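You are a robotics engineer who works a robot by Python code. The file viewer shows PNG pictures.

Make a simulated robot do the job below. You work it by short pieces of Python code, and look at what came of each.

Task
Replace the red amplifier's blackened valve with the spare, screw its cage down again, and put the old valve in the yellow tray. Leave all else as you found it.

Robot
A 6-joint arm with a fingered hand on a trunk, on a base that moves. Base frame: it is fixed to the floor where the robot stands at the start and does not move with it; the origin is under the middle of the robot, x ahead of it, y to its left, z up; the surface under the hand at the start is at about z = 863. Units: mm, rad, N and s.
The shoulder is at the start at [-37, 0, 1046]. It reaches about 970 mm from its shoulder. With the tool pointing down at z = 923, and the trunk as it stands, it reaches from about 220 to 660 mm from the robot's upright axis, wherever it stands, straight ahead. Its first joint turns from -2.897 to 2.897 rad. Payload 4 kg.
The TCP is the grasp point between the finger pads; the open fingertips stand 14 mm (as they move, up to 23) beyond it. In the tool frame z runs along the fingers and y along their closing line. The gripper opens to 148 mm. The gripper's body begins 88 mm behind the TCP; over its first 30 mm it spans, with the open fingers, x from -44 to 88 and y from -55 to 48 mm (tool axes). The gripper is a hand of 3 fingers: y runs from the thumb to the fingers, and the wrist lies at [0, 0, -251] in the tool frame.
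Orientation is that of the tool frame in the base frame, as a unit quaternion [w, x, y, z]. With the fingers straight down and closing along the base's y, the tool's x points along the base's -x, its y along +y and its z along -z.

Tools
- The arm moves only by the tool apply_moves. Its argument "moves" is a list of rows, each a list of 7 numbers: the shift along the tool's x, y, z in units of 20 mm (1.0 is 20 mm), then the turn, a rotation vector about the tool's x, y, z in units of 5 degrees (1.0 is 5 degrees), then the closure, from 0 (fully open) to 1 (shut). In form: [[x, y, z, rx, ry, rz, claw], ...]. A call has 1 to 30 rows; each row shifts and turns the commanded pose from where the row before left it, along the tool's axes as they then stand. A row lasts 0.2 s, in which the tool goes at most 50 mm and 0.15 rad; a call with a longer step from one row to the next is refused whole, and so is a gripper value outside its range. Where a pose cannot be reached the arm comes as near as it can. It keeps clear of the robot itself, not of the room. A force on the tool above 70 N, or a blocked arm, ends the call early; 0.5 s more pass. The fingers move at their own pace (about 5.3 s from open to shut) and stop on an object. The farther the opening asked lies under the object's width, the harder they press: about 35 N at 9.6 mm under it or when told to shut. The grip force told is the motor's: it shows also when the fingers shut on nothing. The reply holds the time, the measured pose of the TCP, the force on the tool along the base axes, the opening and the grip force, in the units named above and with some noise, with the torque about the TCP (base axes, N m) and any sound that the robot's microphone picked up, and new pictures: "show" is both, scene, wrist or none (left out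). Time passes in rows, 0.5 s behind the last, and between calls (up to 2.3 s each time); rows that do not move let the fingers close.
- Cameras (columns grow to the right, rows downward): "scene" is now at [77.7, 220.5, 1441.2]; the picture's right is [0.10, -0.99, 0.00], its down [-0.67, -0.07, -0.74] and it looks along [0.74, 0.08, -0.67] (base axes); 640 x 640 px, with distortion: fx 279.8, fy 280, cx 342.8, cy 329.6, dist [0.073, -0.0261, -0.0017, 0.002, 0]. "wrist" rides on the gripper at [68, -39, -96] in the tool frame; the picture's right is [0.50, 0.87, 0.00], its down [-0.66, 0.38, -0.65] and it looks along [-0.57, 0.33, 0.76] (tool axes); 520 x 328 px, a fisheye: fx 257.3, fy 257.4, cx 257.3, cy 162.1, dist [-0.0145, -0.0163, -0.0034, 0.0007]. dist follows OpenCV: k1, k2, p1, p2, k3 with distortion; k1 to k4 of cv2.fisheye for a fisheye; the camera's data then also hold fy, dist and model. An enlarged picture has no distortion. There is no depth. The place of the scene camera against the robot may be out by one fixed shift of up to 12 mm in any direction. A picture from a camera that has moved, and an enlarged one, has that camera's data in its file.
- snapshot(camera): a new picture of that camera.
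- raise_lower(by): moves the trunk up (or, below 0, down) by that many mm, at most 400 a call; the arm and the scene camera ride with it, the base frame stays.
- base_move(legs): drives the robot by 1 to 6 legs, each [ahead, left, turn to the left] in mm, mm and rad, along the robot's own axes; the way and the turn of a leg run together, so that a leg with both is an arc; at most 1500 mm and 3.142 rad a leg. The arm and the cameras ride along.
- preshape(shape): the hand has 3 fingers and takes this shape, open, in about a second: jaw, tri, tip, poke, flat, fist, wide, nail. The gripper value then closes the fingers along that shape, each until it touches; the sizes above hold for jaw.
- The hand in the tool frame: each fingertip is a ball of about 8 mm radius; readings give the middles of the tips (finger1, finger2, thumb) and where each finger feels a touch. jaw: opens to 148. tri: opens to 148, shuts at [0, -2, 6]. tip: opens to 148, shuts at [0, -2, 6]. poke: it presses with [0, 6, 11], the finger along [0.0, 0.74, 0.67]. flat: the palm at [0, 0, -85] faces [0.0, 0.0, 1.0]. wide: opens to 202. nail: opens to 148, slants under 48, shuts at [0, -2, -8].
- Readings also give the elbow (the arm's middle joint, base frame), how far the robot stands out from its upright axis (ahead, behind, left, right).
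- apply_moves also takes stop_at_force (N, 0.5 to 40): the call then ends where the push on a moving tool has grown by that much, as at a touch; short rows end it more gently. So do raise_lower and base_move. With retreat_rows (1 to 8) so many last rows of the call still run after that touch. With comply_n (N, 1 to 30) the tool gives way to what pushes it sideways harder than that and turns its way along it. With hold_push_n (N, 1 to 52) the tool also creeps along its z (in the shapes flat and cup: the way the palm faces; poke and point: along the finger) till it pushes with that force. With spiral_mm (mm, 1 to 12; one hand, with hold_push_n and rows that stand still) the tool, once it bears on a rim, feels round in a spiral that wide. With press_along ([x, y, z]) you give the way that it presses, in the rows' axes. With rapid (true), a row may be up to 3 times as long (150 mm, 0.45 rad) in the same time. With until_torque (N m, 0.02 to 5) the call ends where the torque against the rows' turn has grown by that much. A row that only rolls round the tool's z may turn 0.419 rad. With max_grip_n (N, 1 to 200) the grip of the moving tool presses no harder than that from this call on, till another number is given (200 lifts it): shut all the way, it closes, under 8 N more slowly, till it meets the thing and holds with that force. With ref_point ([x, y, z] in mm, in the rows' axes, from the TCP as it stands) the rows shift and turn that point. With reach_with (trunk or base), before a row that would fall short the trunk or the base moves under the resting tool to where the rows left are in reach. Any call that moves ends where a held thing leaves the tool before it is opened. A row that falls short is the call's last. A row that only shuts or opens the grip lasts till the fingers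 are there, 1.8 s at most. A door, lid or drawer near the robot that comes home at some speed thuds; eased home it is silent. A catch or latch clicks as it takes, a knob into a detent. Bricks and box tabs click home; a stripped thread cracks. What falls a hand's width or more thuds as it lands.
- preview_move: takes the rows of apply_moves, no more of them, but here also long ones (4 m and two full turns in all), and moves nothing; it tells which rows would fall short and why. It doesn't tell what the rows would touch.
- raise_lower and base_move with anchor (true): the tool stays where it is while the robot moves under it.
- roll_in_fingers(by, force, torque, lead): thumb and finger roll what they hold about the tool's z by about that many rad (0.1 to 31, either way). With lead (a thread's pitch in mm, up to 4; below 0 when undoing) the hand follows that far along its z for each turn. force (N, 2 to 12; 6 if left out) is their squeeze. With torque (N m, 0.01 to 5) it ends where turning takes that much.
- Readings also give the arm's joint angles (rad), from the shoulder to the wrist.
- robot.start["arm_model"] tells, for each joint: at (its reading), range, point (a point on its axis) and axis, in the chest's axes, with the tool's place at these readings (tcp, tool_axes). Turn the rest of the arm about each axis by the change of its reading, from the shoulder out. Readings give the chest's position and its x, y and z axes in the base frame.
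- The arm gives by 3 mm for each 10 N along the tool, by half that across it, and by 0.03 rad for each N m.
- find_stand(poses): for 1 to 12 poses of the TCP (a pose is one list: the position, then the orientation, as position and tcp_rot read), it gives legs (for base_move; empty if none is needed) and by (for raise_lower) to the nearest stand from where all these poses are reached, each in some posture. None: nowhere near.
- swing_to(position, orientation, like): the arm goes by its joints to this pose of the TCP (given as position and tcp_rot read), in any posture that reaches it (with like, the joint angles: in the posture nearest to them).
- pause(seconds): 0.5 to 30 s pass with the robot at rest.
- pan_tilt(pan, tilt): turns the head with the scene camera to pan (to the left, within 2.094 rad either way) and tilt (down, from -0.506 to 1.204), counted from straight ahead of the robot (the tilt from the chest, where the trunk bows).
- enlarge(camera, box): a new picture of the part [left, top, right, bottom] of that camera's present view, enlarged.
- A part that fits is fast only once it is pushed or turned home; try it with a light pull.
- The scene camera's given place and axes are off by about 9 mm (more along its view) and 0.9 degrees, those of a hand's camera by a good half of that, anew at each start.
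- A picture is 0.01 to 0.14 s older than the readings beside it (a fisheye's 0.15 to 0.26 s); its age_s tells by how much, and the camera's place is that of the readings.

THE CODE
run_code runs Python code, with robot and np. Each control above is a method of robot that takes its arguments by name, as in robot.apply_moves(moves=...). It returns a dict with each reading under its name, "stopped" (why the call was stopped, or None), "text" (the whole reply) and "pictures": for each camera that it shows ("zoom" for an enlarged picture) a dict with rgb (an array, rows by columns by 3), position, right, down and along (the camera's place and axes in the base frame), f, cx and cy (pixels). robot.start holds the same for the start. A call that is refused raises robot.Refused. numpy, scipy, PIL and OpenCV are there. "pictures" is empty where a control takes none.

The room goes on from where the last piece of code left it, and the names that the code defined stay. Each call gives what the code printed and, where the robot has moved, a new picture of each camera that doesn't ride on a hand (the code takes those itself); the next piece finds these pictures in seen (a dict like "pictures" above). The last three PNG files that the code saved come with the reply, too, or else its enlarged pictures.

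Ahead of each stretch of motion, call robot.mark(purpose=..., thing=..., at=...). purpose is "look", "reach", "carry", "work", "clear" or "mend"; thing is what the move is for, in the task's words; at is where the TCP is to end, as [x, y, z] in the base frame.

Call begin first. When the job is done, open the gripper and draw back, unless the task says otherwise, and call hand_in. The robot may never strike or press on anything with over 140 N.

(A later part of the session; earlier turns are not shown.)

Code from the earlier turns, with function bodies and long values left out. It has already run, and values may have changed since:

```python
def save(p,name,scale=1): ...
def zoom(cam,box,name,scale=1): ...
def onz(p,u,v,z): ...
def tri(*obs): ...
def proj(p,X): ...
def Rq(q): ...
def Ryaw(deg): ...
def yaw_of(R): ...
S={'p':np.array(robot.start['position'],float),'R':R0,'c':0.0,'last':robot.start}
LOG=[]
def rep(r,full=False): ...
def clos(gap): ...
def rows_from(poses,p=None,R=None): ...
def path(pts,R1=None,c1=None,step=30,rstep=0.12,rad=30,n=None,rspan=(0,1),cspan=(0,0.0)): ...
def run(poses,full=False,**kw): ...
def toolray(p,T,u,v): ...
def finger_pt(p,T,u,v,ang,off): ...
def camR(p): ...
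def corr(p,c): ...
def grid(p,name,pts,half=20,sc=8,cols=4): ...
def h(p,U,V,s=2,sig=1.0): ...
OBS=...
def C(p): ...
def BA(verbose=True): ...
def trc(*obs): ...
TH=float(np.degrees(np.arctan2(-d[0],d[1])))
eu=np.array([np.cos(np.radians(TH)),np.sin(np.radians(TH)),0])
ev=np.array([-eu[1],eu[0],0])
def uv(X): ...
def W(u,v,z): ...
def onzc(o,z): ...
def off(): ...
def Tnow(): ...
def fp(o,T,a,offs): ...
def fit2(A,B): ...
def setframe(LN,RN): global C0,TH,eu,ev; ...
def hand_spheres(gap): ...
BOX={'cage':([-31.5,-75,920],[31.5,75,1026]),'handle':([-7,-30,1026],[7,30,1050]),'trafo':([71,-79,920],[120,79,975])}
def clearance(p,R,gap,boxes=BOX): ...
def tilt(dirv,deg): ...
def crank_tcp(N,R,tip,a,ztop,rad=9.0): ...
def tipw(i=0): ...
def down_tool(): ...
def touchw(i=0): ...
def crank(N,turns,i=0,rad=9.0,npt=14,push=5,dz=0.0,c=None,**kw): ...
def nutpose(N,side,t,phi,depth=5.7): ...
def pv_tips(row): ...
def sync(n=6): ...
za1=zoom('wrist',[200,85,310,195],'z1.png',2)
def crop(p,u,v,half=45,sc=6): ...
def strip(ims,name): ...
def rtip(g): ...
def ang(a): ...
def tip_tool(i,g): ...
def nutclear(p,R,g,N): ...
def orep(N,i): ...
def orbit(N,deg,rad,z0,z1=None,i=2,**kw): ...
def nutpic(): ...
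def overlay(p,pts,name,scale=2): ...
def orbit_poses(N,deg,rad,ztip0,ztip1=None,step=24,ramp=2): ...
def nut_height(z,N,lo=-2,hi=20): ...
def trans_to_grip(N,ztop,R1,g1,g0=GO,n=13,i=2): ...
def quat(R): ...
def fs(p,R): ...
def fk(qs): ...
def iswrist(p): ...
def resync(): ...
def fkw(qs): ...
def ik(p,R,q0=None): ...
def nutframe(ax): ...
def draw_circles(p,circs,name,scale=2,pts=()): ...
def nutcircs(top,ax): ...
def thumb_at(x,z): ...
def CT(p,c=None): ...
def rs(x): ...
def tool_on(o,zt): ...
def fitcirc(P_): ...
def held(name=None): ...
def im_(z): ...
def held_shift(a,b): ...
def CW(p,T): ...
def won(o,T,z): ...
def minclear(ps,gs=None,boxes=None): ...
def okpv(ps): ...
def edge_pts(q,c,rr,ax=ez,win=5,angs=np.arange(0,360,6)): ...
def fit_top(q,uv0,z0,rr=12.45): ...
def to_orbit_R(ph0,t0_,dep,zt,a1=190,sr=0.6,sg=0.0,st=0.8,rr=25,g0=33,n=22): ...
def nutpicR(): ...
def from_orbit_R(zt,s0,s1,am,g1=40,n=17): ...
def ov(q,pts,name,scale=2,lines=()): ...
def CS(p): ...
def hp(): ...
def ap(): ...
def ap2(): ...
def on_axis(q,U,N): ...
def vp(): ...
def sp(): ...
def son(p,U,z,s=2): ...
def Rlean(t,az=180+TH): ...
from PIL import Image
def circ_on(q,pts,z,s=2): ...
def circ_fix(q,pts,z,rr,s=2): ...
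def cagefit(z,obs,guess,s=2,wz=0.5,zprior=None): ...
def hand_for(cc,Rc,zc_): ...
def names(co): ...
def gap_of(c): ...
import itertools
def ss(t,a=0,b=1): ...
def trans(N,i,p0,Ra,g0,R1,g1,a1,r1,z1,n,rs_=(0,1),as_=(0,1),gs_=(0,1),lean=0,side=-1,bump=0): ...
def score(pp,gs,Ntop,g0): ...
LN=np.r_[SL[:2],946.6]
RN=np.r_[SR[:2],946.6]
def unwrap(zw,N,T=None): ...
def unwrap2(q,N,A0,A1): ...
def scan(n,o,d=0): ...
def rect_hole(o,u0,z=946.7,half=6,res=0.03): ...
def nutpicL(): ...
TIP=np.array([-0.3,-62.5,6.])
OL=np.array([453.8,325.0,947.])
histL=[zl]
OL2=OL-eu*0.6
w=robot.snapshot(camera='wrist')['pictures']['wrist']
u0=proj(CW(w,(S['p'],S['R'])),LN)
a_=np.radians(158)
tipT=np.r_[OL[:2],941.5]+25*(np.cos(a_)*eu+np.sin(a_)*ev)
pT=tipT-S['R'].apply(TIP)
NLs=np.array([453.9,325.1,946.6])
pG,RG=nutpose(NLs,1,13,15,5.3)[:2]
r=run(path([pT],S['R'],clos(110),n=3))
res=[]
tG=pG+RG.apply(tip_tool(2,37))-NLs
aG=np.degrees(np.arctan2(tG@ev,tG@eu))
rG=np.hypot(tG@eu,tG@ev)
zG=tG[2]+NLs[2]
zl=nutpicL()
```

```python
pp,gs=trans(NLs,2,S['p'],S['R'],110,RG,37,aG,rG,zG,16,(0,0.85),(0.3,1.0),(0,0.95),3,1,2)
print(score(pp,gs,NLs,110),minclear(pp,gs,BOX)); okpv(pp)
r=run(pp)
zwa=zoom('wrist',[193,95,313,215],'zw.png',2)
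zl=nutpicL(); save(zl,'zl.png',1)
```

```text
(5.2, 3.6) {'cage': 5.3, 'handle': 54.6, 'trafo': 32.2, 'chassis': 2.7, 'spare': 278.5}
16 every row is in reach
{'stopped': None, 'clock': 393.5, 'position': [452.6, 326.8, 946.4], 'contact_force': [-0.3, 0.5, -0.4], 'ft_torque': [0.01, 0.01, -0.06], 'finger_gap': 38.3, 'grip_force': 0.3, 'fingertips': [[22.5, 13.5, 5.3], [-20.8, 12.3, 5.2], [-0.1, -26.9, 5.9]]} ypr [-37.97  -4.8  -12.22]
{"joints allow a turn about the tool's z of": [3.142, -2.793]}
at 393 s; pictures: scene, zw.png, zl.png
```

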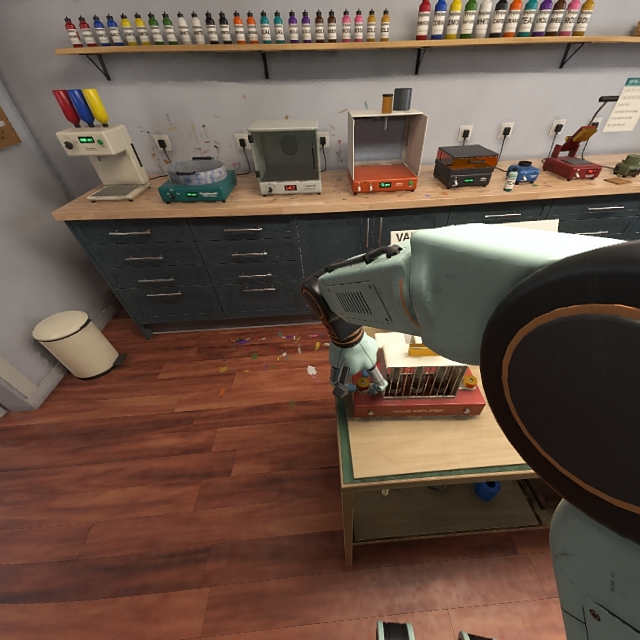

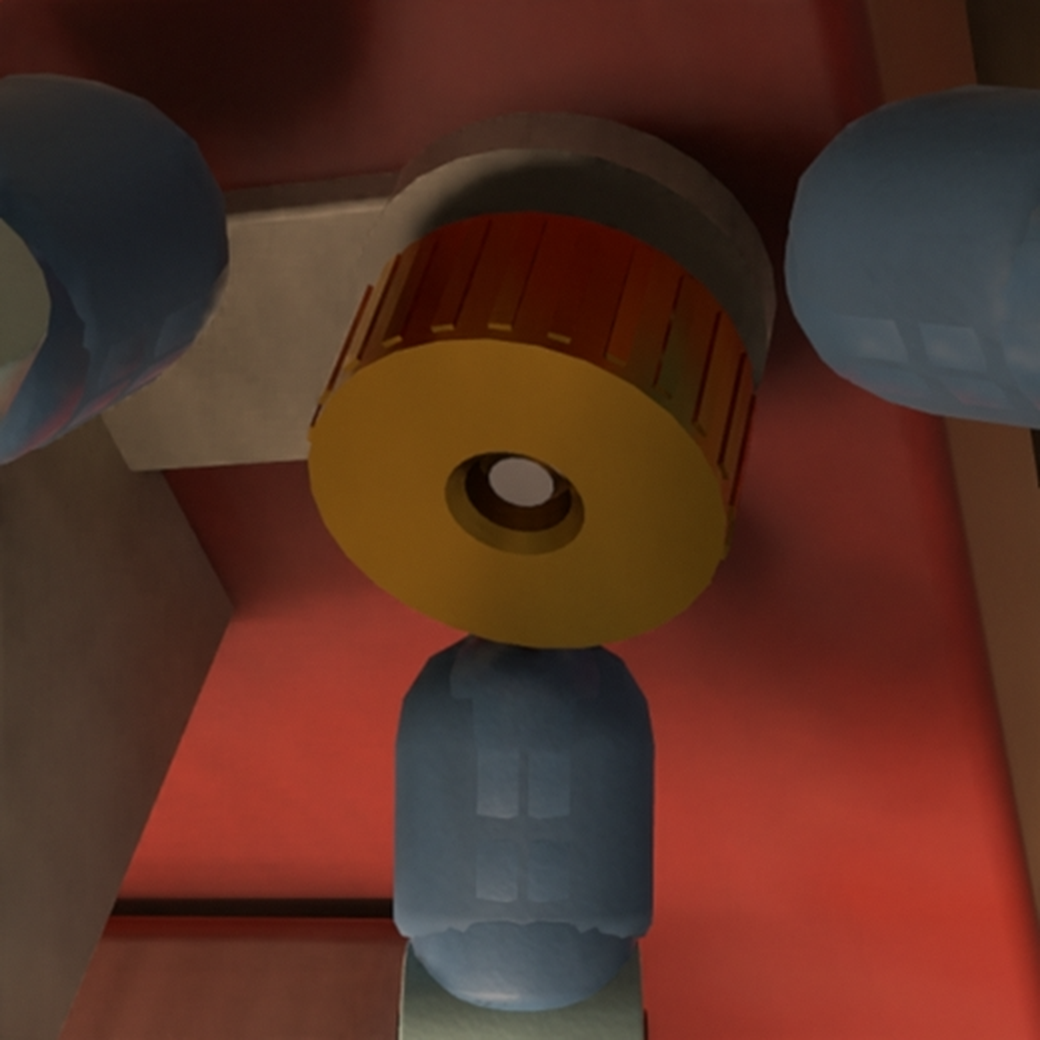

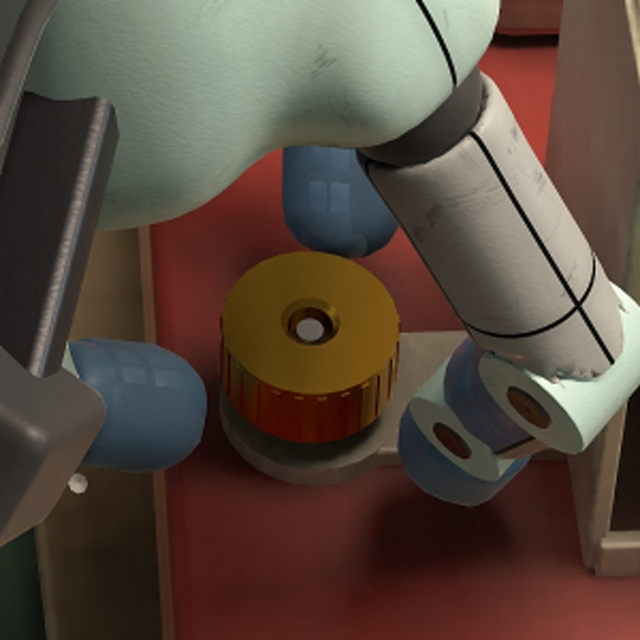

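```python
NLs=NLs+np.array([0.5,-0.2,0])
robot.mark(purpose='work',thing='left thumb nut',at=[float(x) for x in nutpose(NLs,1,13,-19,5.3)[0]])
pG,RG=nutpose(NLs,1,13,15,5.3)[:2]
r=run([(pG,RG,1.0)]*3,max_grip_n=20)
KL=[zl,nutpicL()]
if not r['stopped']:
    ps=[tuple(nutpose(NLs,1,13,ph,5.3)[:2])+(1.0,) for ph in (13,10.5,8,5.5,5.5)]
    r=run(ps,max_grip_n=20,until_torque=0.24); KL.append(nutpicL())
if not r['stopped']:
    ps=[tuple(nutpose(NLs,1,13,ph,5.3)[:2])+(1.0,) for ph in np.linspace(3,-19,10)]
    r=run(ps+[ps[-1]],max_grip_n=20,until_torque=max(0.08,0.26-r['ft_torque'][2])); KL.append(nutpicL())
print(r.get('heard'))
rows=[]
for z_ in KL:
    q=CS(z_); q['rgb']=z_['rgb']; rows.append(unwrap2(q,son(zl,(310,321),946.7,1),100,250))
Image.fromarray(np.vstack(rows)).save('u2.png')
zwb=zoom('wrist',[193,95,313,215],'zw.png',1); save(KL[-1],'zl.png',1)
```

```text
{'stopped': None, 'clock': 395.2, 'position': [453.2, 325.6, 947.6], 'contact_force': [-1.5, 1.5, -0.5], 'ft_torque': [0.05, 0.08, 0.0], 'finger_gap': 24.0, 'grip_force': 19.9, 'fingertips': [[16.0, 9.3, 4.5], [-15.2, 8.7, 4.3], [-0.2, -17.1, 5.7]]} ypr [-37.95  -4.73 -12.07]
{'mean force': [-1.51, 1.47, -0.09], 'touch': [[11.9, 7.2, 6.3], [-11.0, 5.8, 4.0], [-0.6, -12.8, 5.0]], "joints allow a turn about the tool's z of": [3.142, -2.793]}
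{'stopped': None, 'clock': 397.0, 'position': [453.6, 325.7, 947.7], 'contact_force': [0.6, 0.7, -0.1], 'ft_torque': [0.07, 0.03, 0.05], 'finger_gap': 23.4, 'grip_force': 20.2, 'fingertips': [[17.1, 8.0, 4.2], [-15.2, 9.8, 4.3], [-0.2, -17.1, 5.7]]} ypr [-46.97  -2.63 -12.4 ]
{'touch': [[11.7, 6.1, 6.2], [-10.9, 6.8, 4.3], [1.3, -12.1, 4.6]], "joints allow a turn about the tool's z of": [2.967, -2.967]}
{'stopped': None, 'clock': 400.4, 'position': [454.2, 325.6, 947.2], 'contact_force': [-1.5, 1.6, -1.9], 'ft_torque': [0.07, 0.0, 0.09], 'finger_gap': 23.9, 'grip_force': 20.1, 'fingertips': [[16.0, 8.5, 4.9], [-15.0, 8.8, 3.7], [-0.2, -17.1, 5.7]]} ypr [-70.81   2.54 -12.28]
{'touch': [[12.1, 6.6, 6.3], [-11.7, 6.8, 4.5], [-0.1, -11.3, 3.7]], "joints allow a turn about the tool's z of": [2.618, -3.316]}
None
at 400 s; pictures: scene, u2.png, zw.png, zl.png
```

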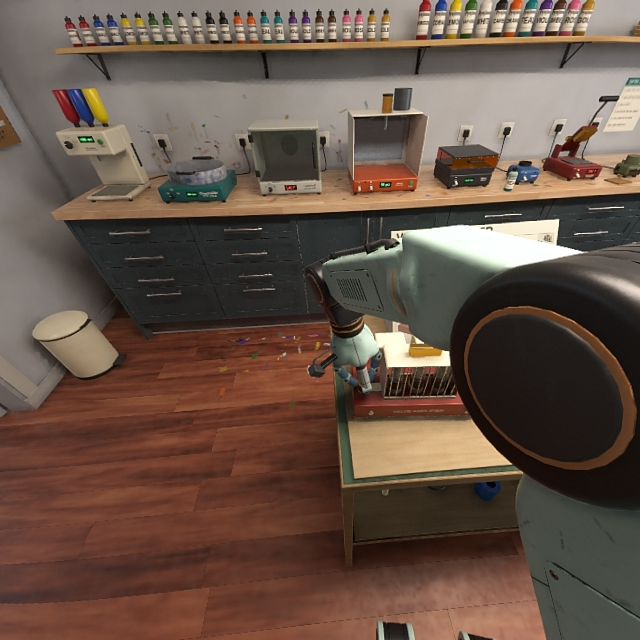

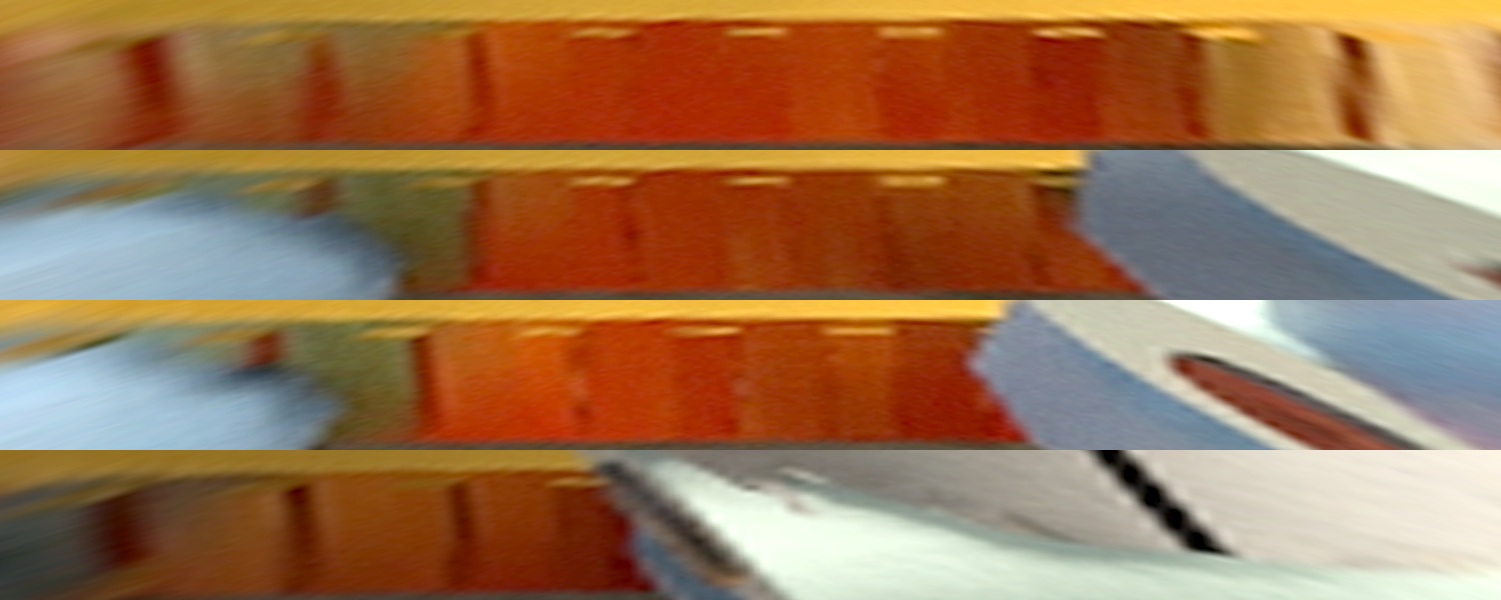

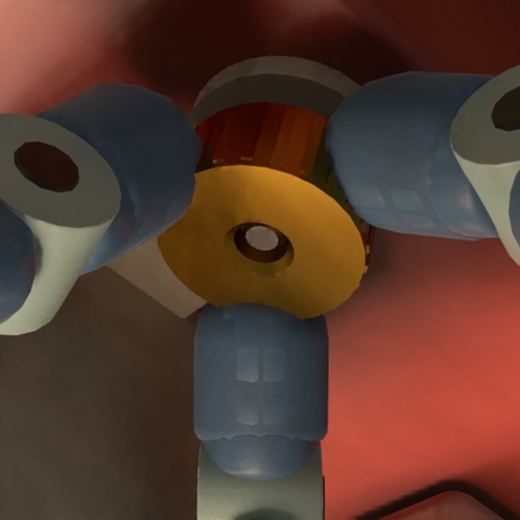

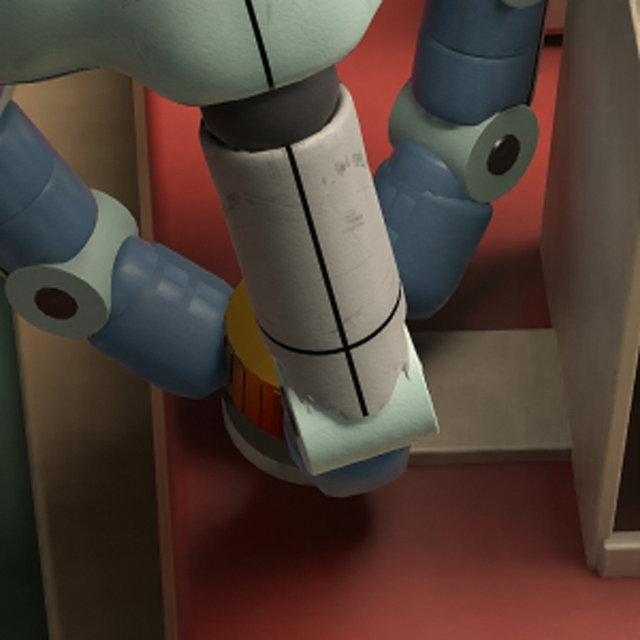

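```python
def restroke(N,side,ph0=15,ph1=-19,tq=0.24,grip=20):
    p_,R_=S['p'].copy(),S['R']
    r=run([(p_,R_,clos(32))]*2)
    assert not r['stopped'] and r['finger_gap']>28
    r=run([tuple(nutpose(N,side,13,ph,5.3)[:2])+(clos(32),) for ph in np.linspace(-15,ph0,6)]+[tuple(nutpose(N,side,13,ph0,5.3)[:2])+(1.0,)]*3,max_grip_n=grip)
    assert not r['stopped']
    KL.append(nutpicL() if side>0 else nutpicR())
    ps=[tuple(nutpose(N,side,13,ph,5.3)[:2])+(1.0,) for ph in np.linspace(ph0-2,ph1,14)]
    r=run(ps+[ps[-1]],max_grip_n=grip,until_torque=tq)
    KL.append(nutpicL() if side>0 else nutpicR())
    return r
r=restroke(NLs,1)
rows=[]
for z_ in KL[-3:]:
    q=CS(z_); q['rgb']=z_['rgb']; rows.append(unwrap2(q,son(zl,(310,321),946.7,1),100,250))
Image.fromarray(np.vstack(rows)).save('u2.png')
zwb=zoom('wrist',[193,95,313,215],'zw.png',1); save(KL[-1],'zl.png',1)
```

```text
{'stopped': None, 'clock': 402.5, 'position': [454.2, 325.5, 947.7], 'contact_force': [0.0, -0.6, 0.5], 'ft_torque': [0.06, 0.01, 0.0], 'finger_gap': 32.9, 'grip_force': 0.1, 'fingertips': [[20.9, 11.0, 6.1], [-19.7, 11.8, 5.6], [0.5, -23.7, 4.4]]} ypr [-70.96   2.6  -12.54]
{'mean force': [-0.23, 0.47, -1.68], "joints allow a turn about the tool's z of": [2.618, -3.316]}
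{'stopped': None, 'clock': 405.5, 'position': [453.2, 326.5, 946.1], 'contact_force': [1.1, 1.8, 0.1], 'ft_torque': [0.05, 0.02, 0.02], 'finger_gap': 21.4, 'grip_force': 14.7, 'fingertips': [[15.2, 8.5, 5.9], [-16.0, 8.5, 5.7], [-0.5, -16.9, 5.3]]} ypr [-37.79  -4.71 -11.81]
{'mean force': [0.04, 0.47, -0.03], 'touch': [[12.2, 7.0, 6.7], [-11.8, 5.8, 5.3], [0.2, -11.9, 4.5]], "joints allow a turn about the tool's z of": [3.142, -2.793]}
{'stopped': None, 'clock': 411.2, 'position': [453.5, 326.9, 946.4], 'contact_force': [-1.8, 0.5, 0.6], 'ft_torque': [0.14, 0.04, 0.19], 'finger_gap': 21.0, 'grip_force': 19.9, 'fingertips': [[16.0, 8.9, 4.7], [-16.0, 8.5, 5.7], [-0.5, -16.9, 5.3]]} ypr [-70.6    2.7  -12.74]
{'touch': [[11.6, 6.6, 6.3], [-12.0, 6.4, 4.7], [0.7, -11.1, 4.8]], "joints allow a turn about the tool's z of": [2.618, -3.316]}
at 411 s; pictures: scene, u2.png, zw.png, zl.png
```

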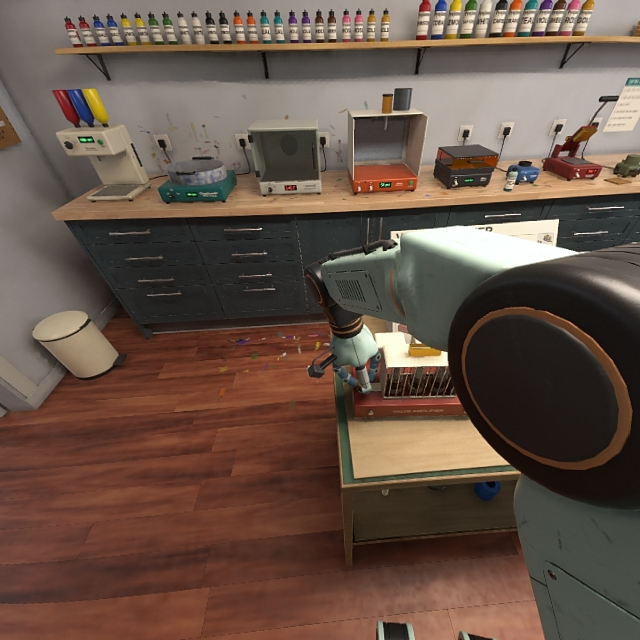

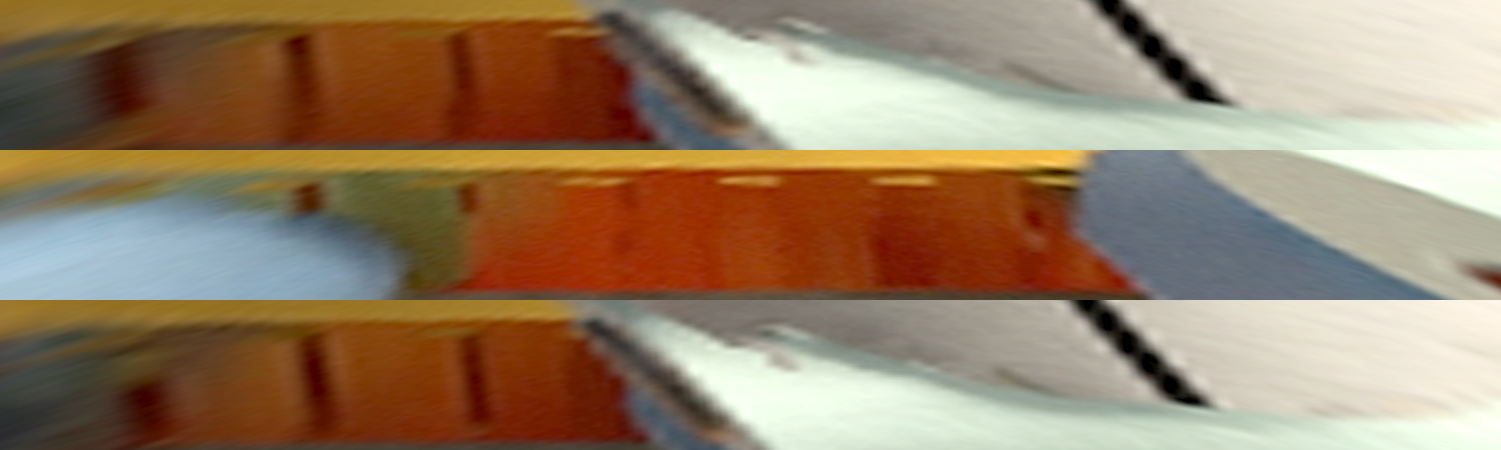

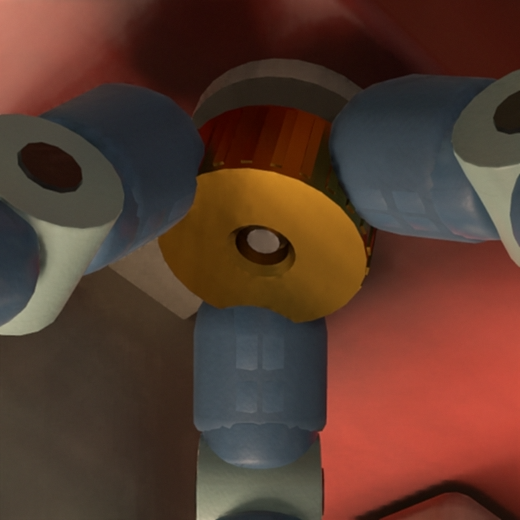

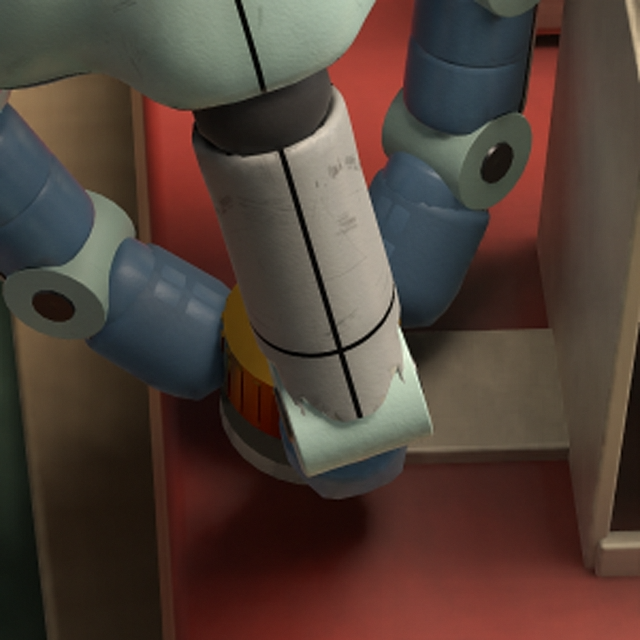

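```python
up=-S['R'].apply([0,0,1.]); p=S['p'].copy()
PE=np.array([365.,240.,1105.])
robot.mark(purpose='clear',thing='left thumb nut',at=PE.tolist())
r=run([(p,S['R'],clos(33))]*2)
zwL=zoom('wrist',[193,95,313,215],'zw.png',1)
ps=path([p+up*60,W(-45,135,1075),PE],Ryaw(TH-70),0.0,step=18,rad=35,rspan=(0.2,0.9),cspan=(0.3,1.0),n=22)
gs=[gap_of(q[2]) for q in ps]; mc=minclear(ps,gs,BOX); print(mc,score(ps,gs,NLs,33),[clearance(q[0],q[1],g,BOX)['cage'] for q,g in zip(ps,gs)]); okpv(ps)
assert r['finger_gap']>29 and mc['cage']>1
r=run(ps,show='both')
za_=zoom('scene',[345,290,495,440],'z.png',2)
zb_=zoom('scene',[470,300,620,450],'z2.png',1)
save(r['pictures']['wrist'],'w.png',2)
```

```text
{'stopped': None, 'clock': 413.3, 'position': [454.8, 326.2, 947.2], 'contact_force': [0.0, -0.3, 0.5], 'ft_torque': [0.01, 0.01, -0.01], 'finger_gap': 33.8, 'grip_force': 0.2, 'fingertips': [[21.1, 12.8, 5.5], [-21.1, 11.6, 6.0], [0.3, -24.0, 6.4]]} ypr [-71.01   2.74 -12.73]
{'mean force': [-0.18, -0.04, -0.99], "joints allow a turn about the tool's z of": [2.618, -3.316]}
{'cage': 3.0, 'handle': 32.5, 'trafo': 31.3, 'chassis': 8.1, 'spare': 266.3} (3.0, 1.8) [3.0, 4.6, 6.6, 8.8, 11.0, 13.2, 15.8, 18.0, 22.1, 25.9, 30.1, 34.3, 38.3, 42.5, 45.8, 48.9, 51.7, 54.2, 56.6, 59.0, 60.9, 62.5]
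22 every row is in reach
{'stopped': None, 'clock': 418.1, 'position': [362.9, 239.7, 1105.3], 'contact_force': [1.1, 1.2, -0.2], 'ft_torque': [-0.02, 0.03, 0.02], 'finger_gap': 147.7, 'grip_force': 0.0, 'fingertips': [[70.5, 40.9, 6.3], [-70.7, 40.8, 6.3], [0.2, -81.6, 5.9]]} ypr [-62.26   0.14   0.22]
{"joints allow a turn about the tool's z of": [2.967, -2.793]}
at 418 s; pictures: scene, z.png, z2.png, w.png
```

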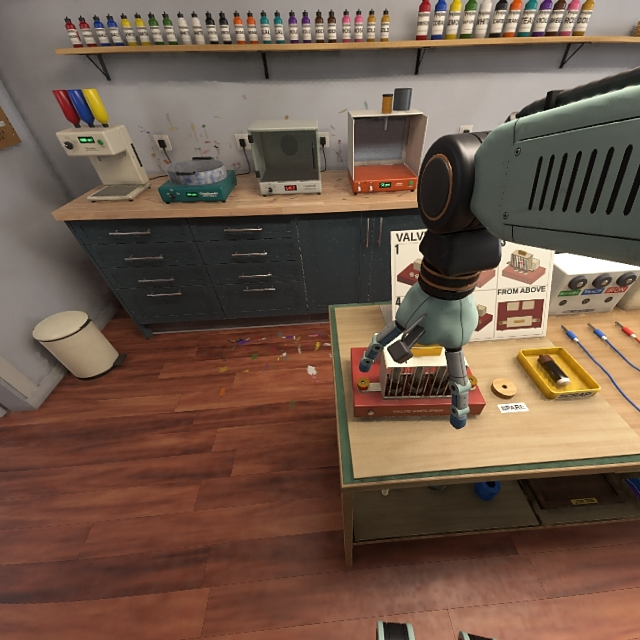

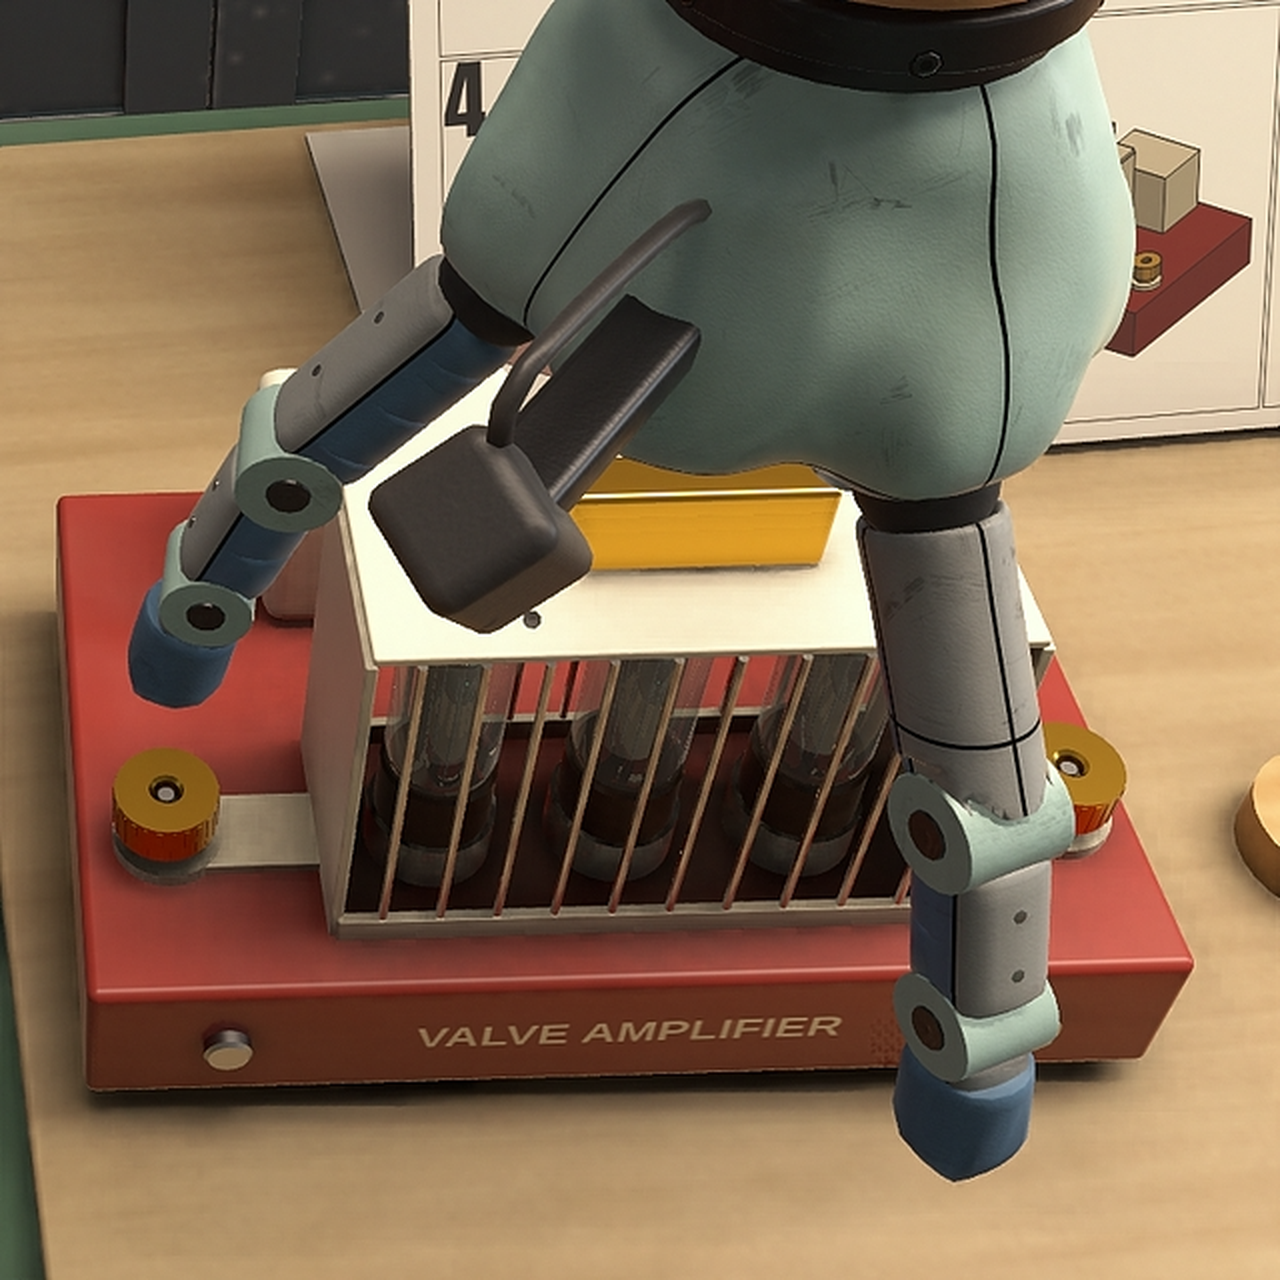

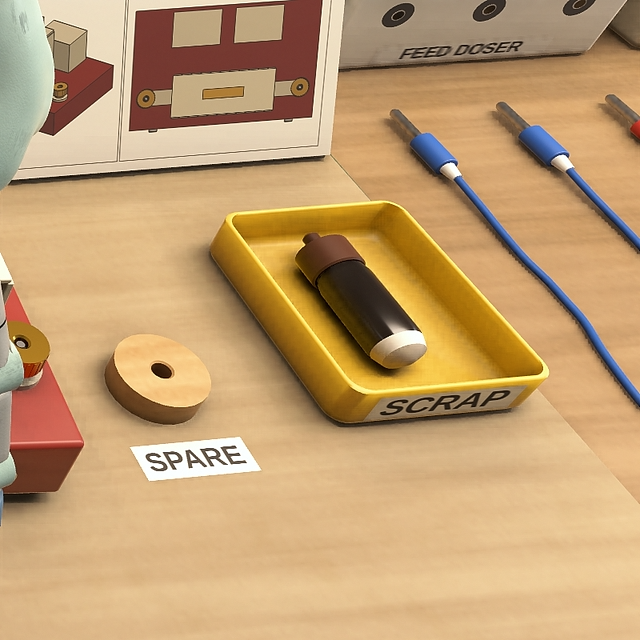

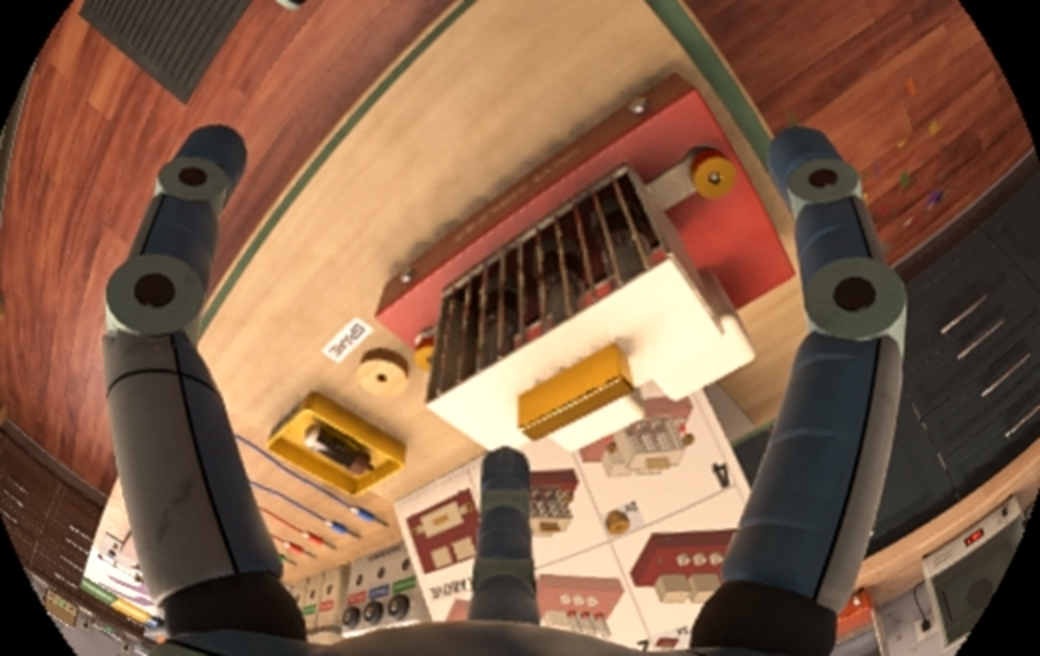

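```python
for l in LOG:
    hs=[x for x in l.get('text','').split('\n') if x.startswith('heard')]
    if hs or l.get('heard'): print(l['clock'],hs or l.get('heard'))
print('max force',max((np.linalg.norm(l['contact_force']),l['clock']) for l in LOG))
ims_=[]
for nm,o,u in (('orig',za1,(257,308)),('now',zwL,(265,245))):
    im,tv=rect_hole(o,u); print(nm,round(tv,3)); ims_.append(im)
Image.fromarray(np.hstack(ims_)).save('h.png')
print(clearance(S['p'],S['R'],148,BOX))
for k_ in ('Lstud','Rstud'):
    try: print(k_,onzc(OBS[k_][0],945))
    except Exception as e: print(e)
print(LN,RN)
```

```text
81.3 ['heard: thud']
84.6 ['heard: thud, thud']
228.3 ['heard: pop']
258.2 ['heard: snap']
max force (np.float64(22.637579375896177), 333.0)
orig 1.123
now 1.039
{'cage': 62.5, 'handle': 47.8, 'trafo': 156.5, 'chassis': 165.7, 'spare': 266.3}
Lstud [444.94 319.43 945.  ]
Rstud [489.9  100.18 945.  ]
[454.88 324.41 946.6 ] [484.9  102.01 946.6 ]
at 418 s; pictures: h.png
```

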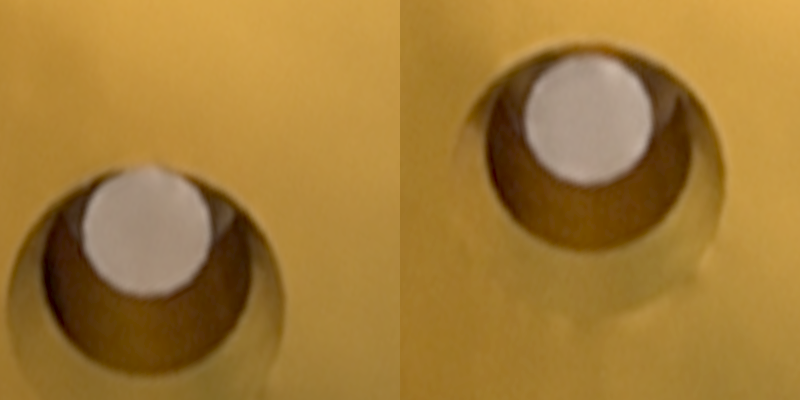

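Request:
hand_in()

```text
Handed in.
```

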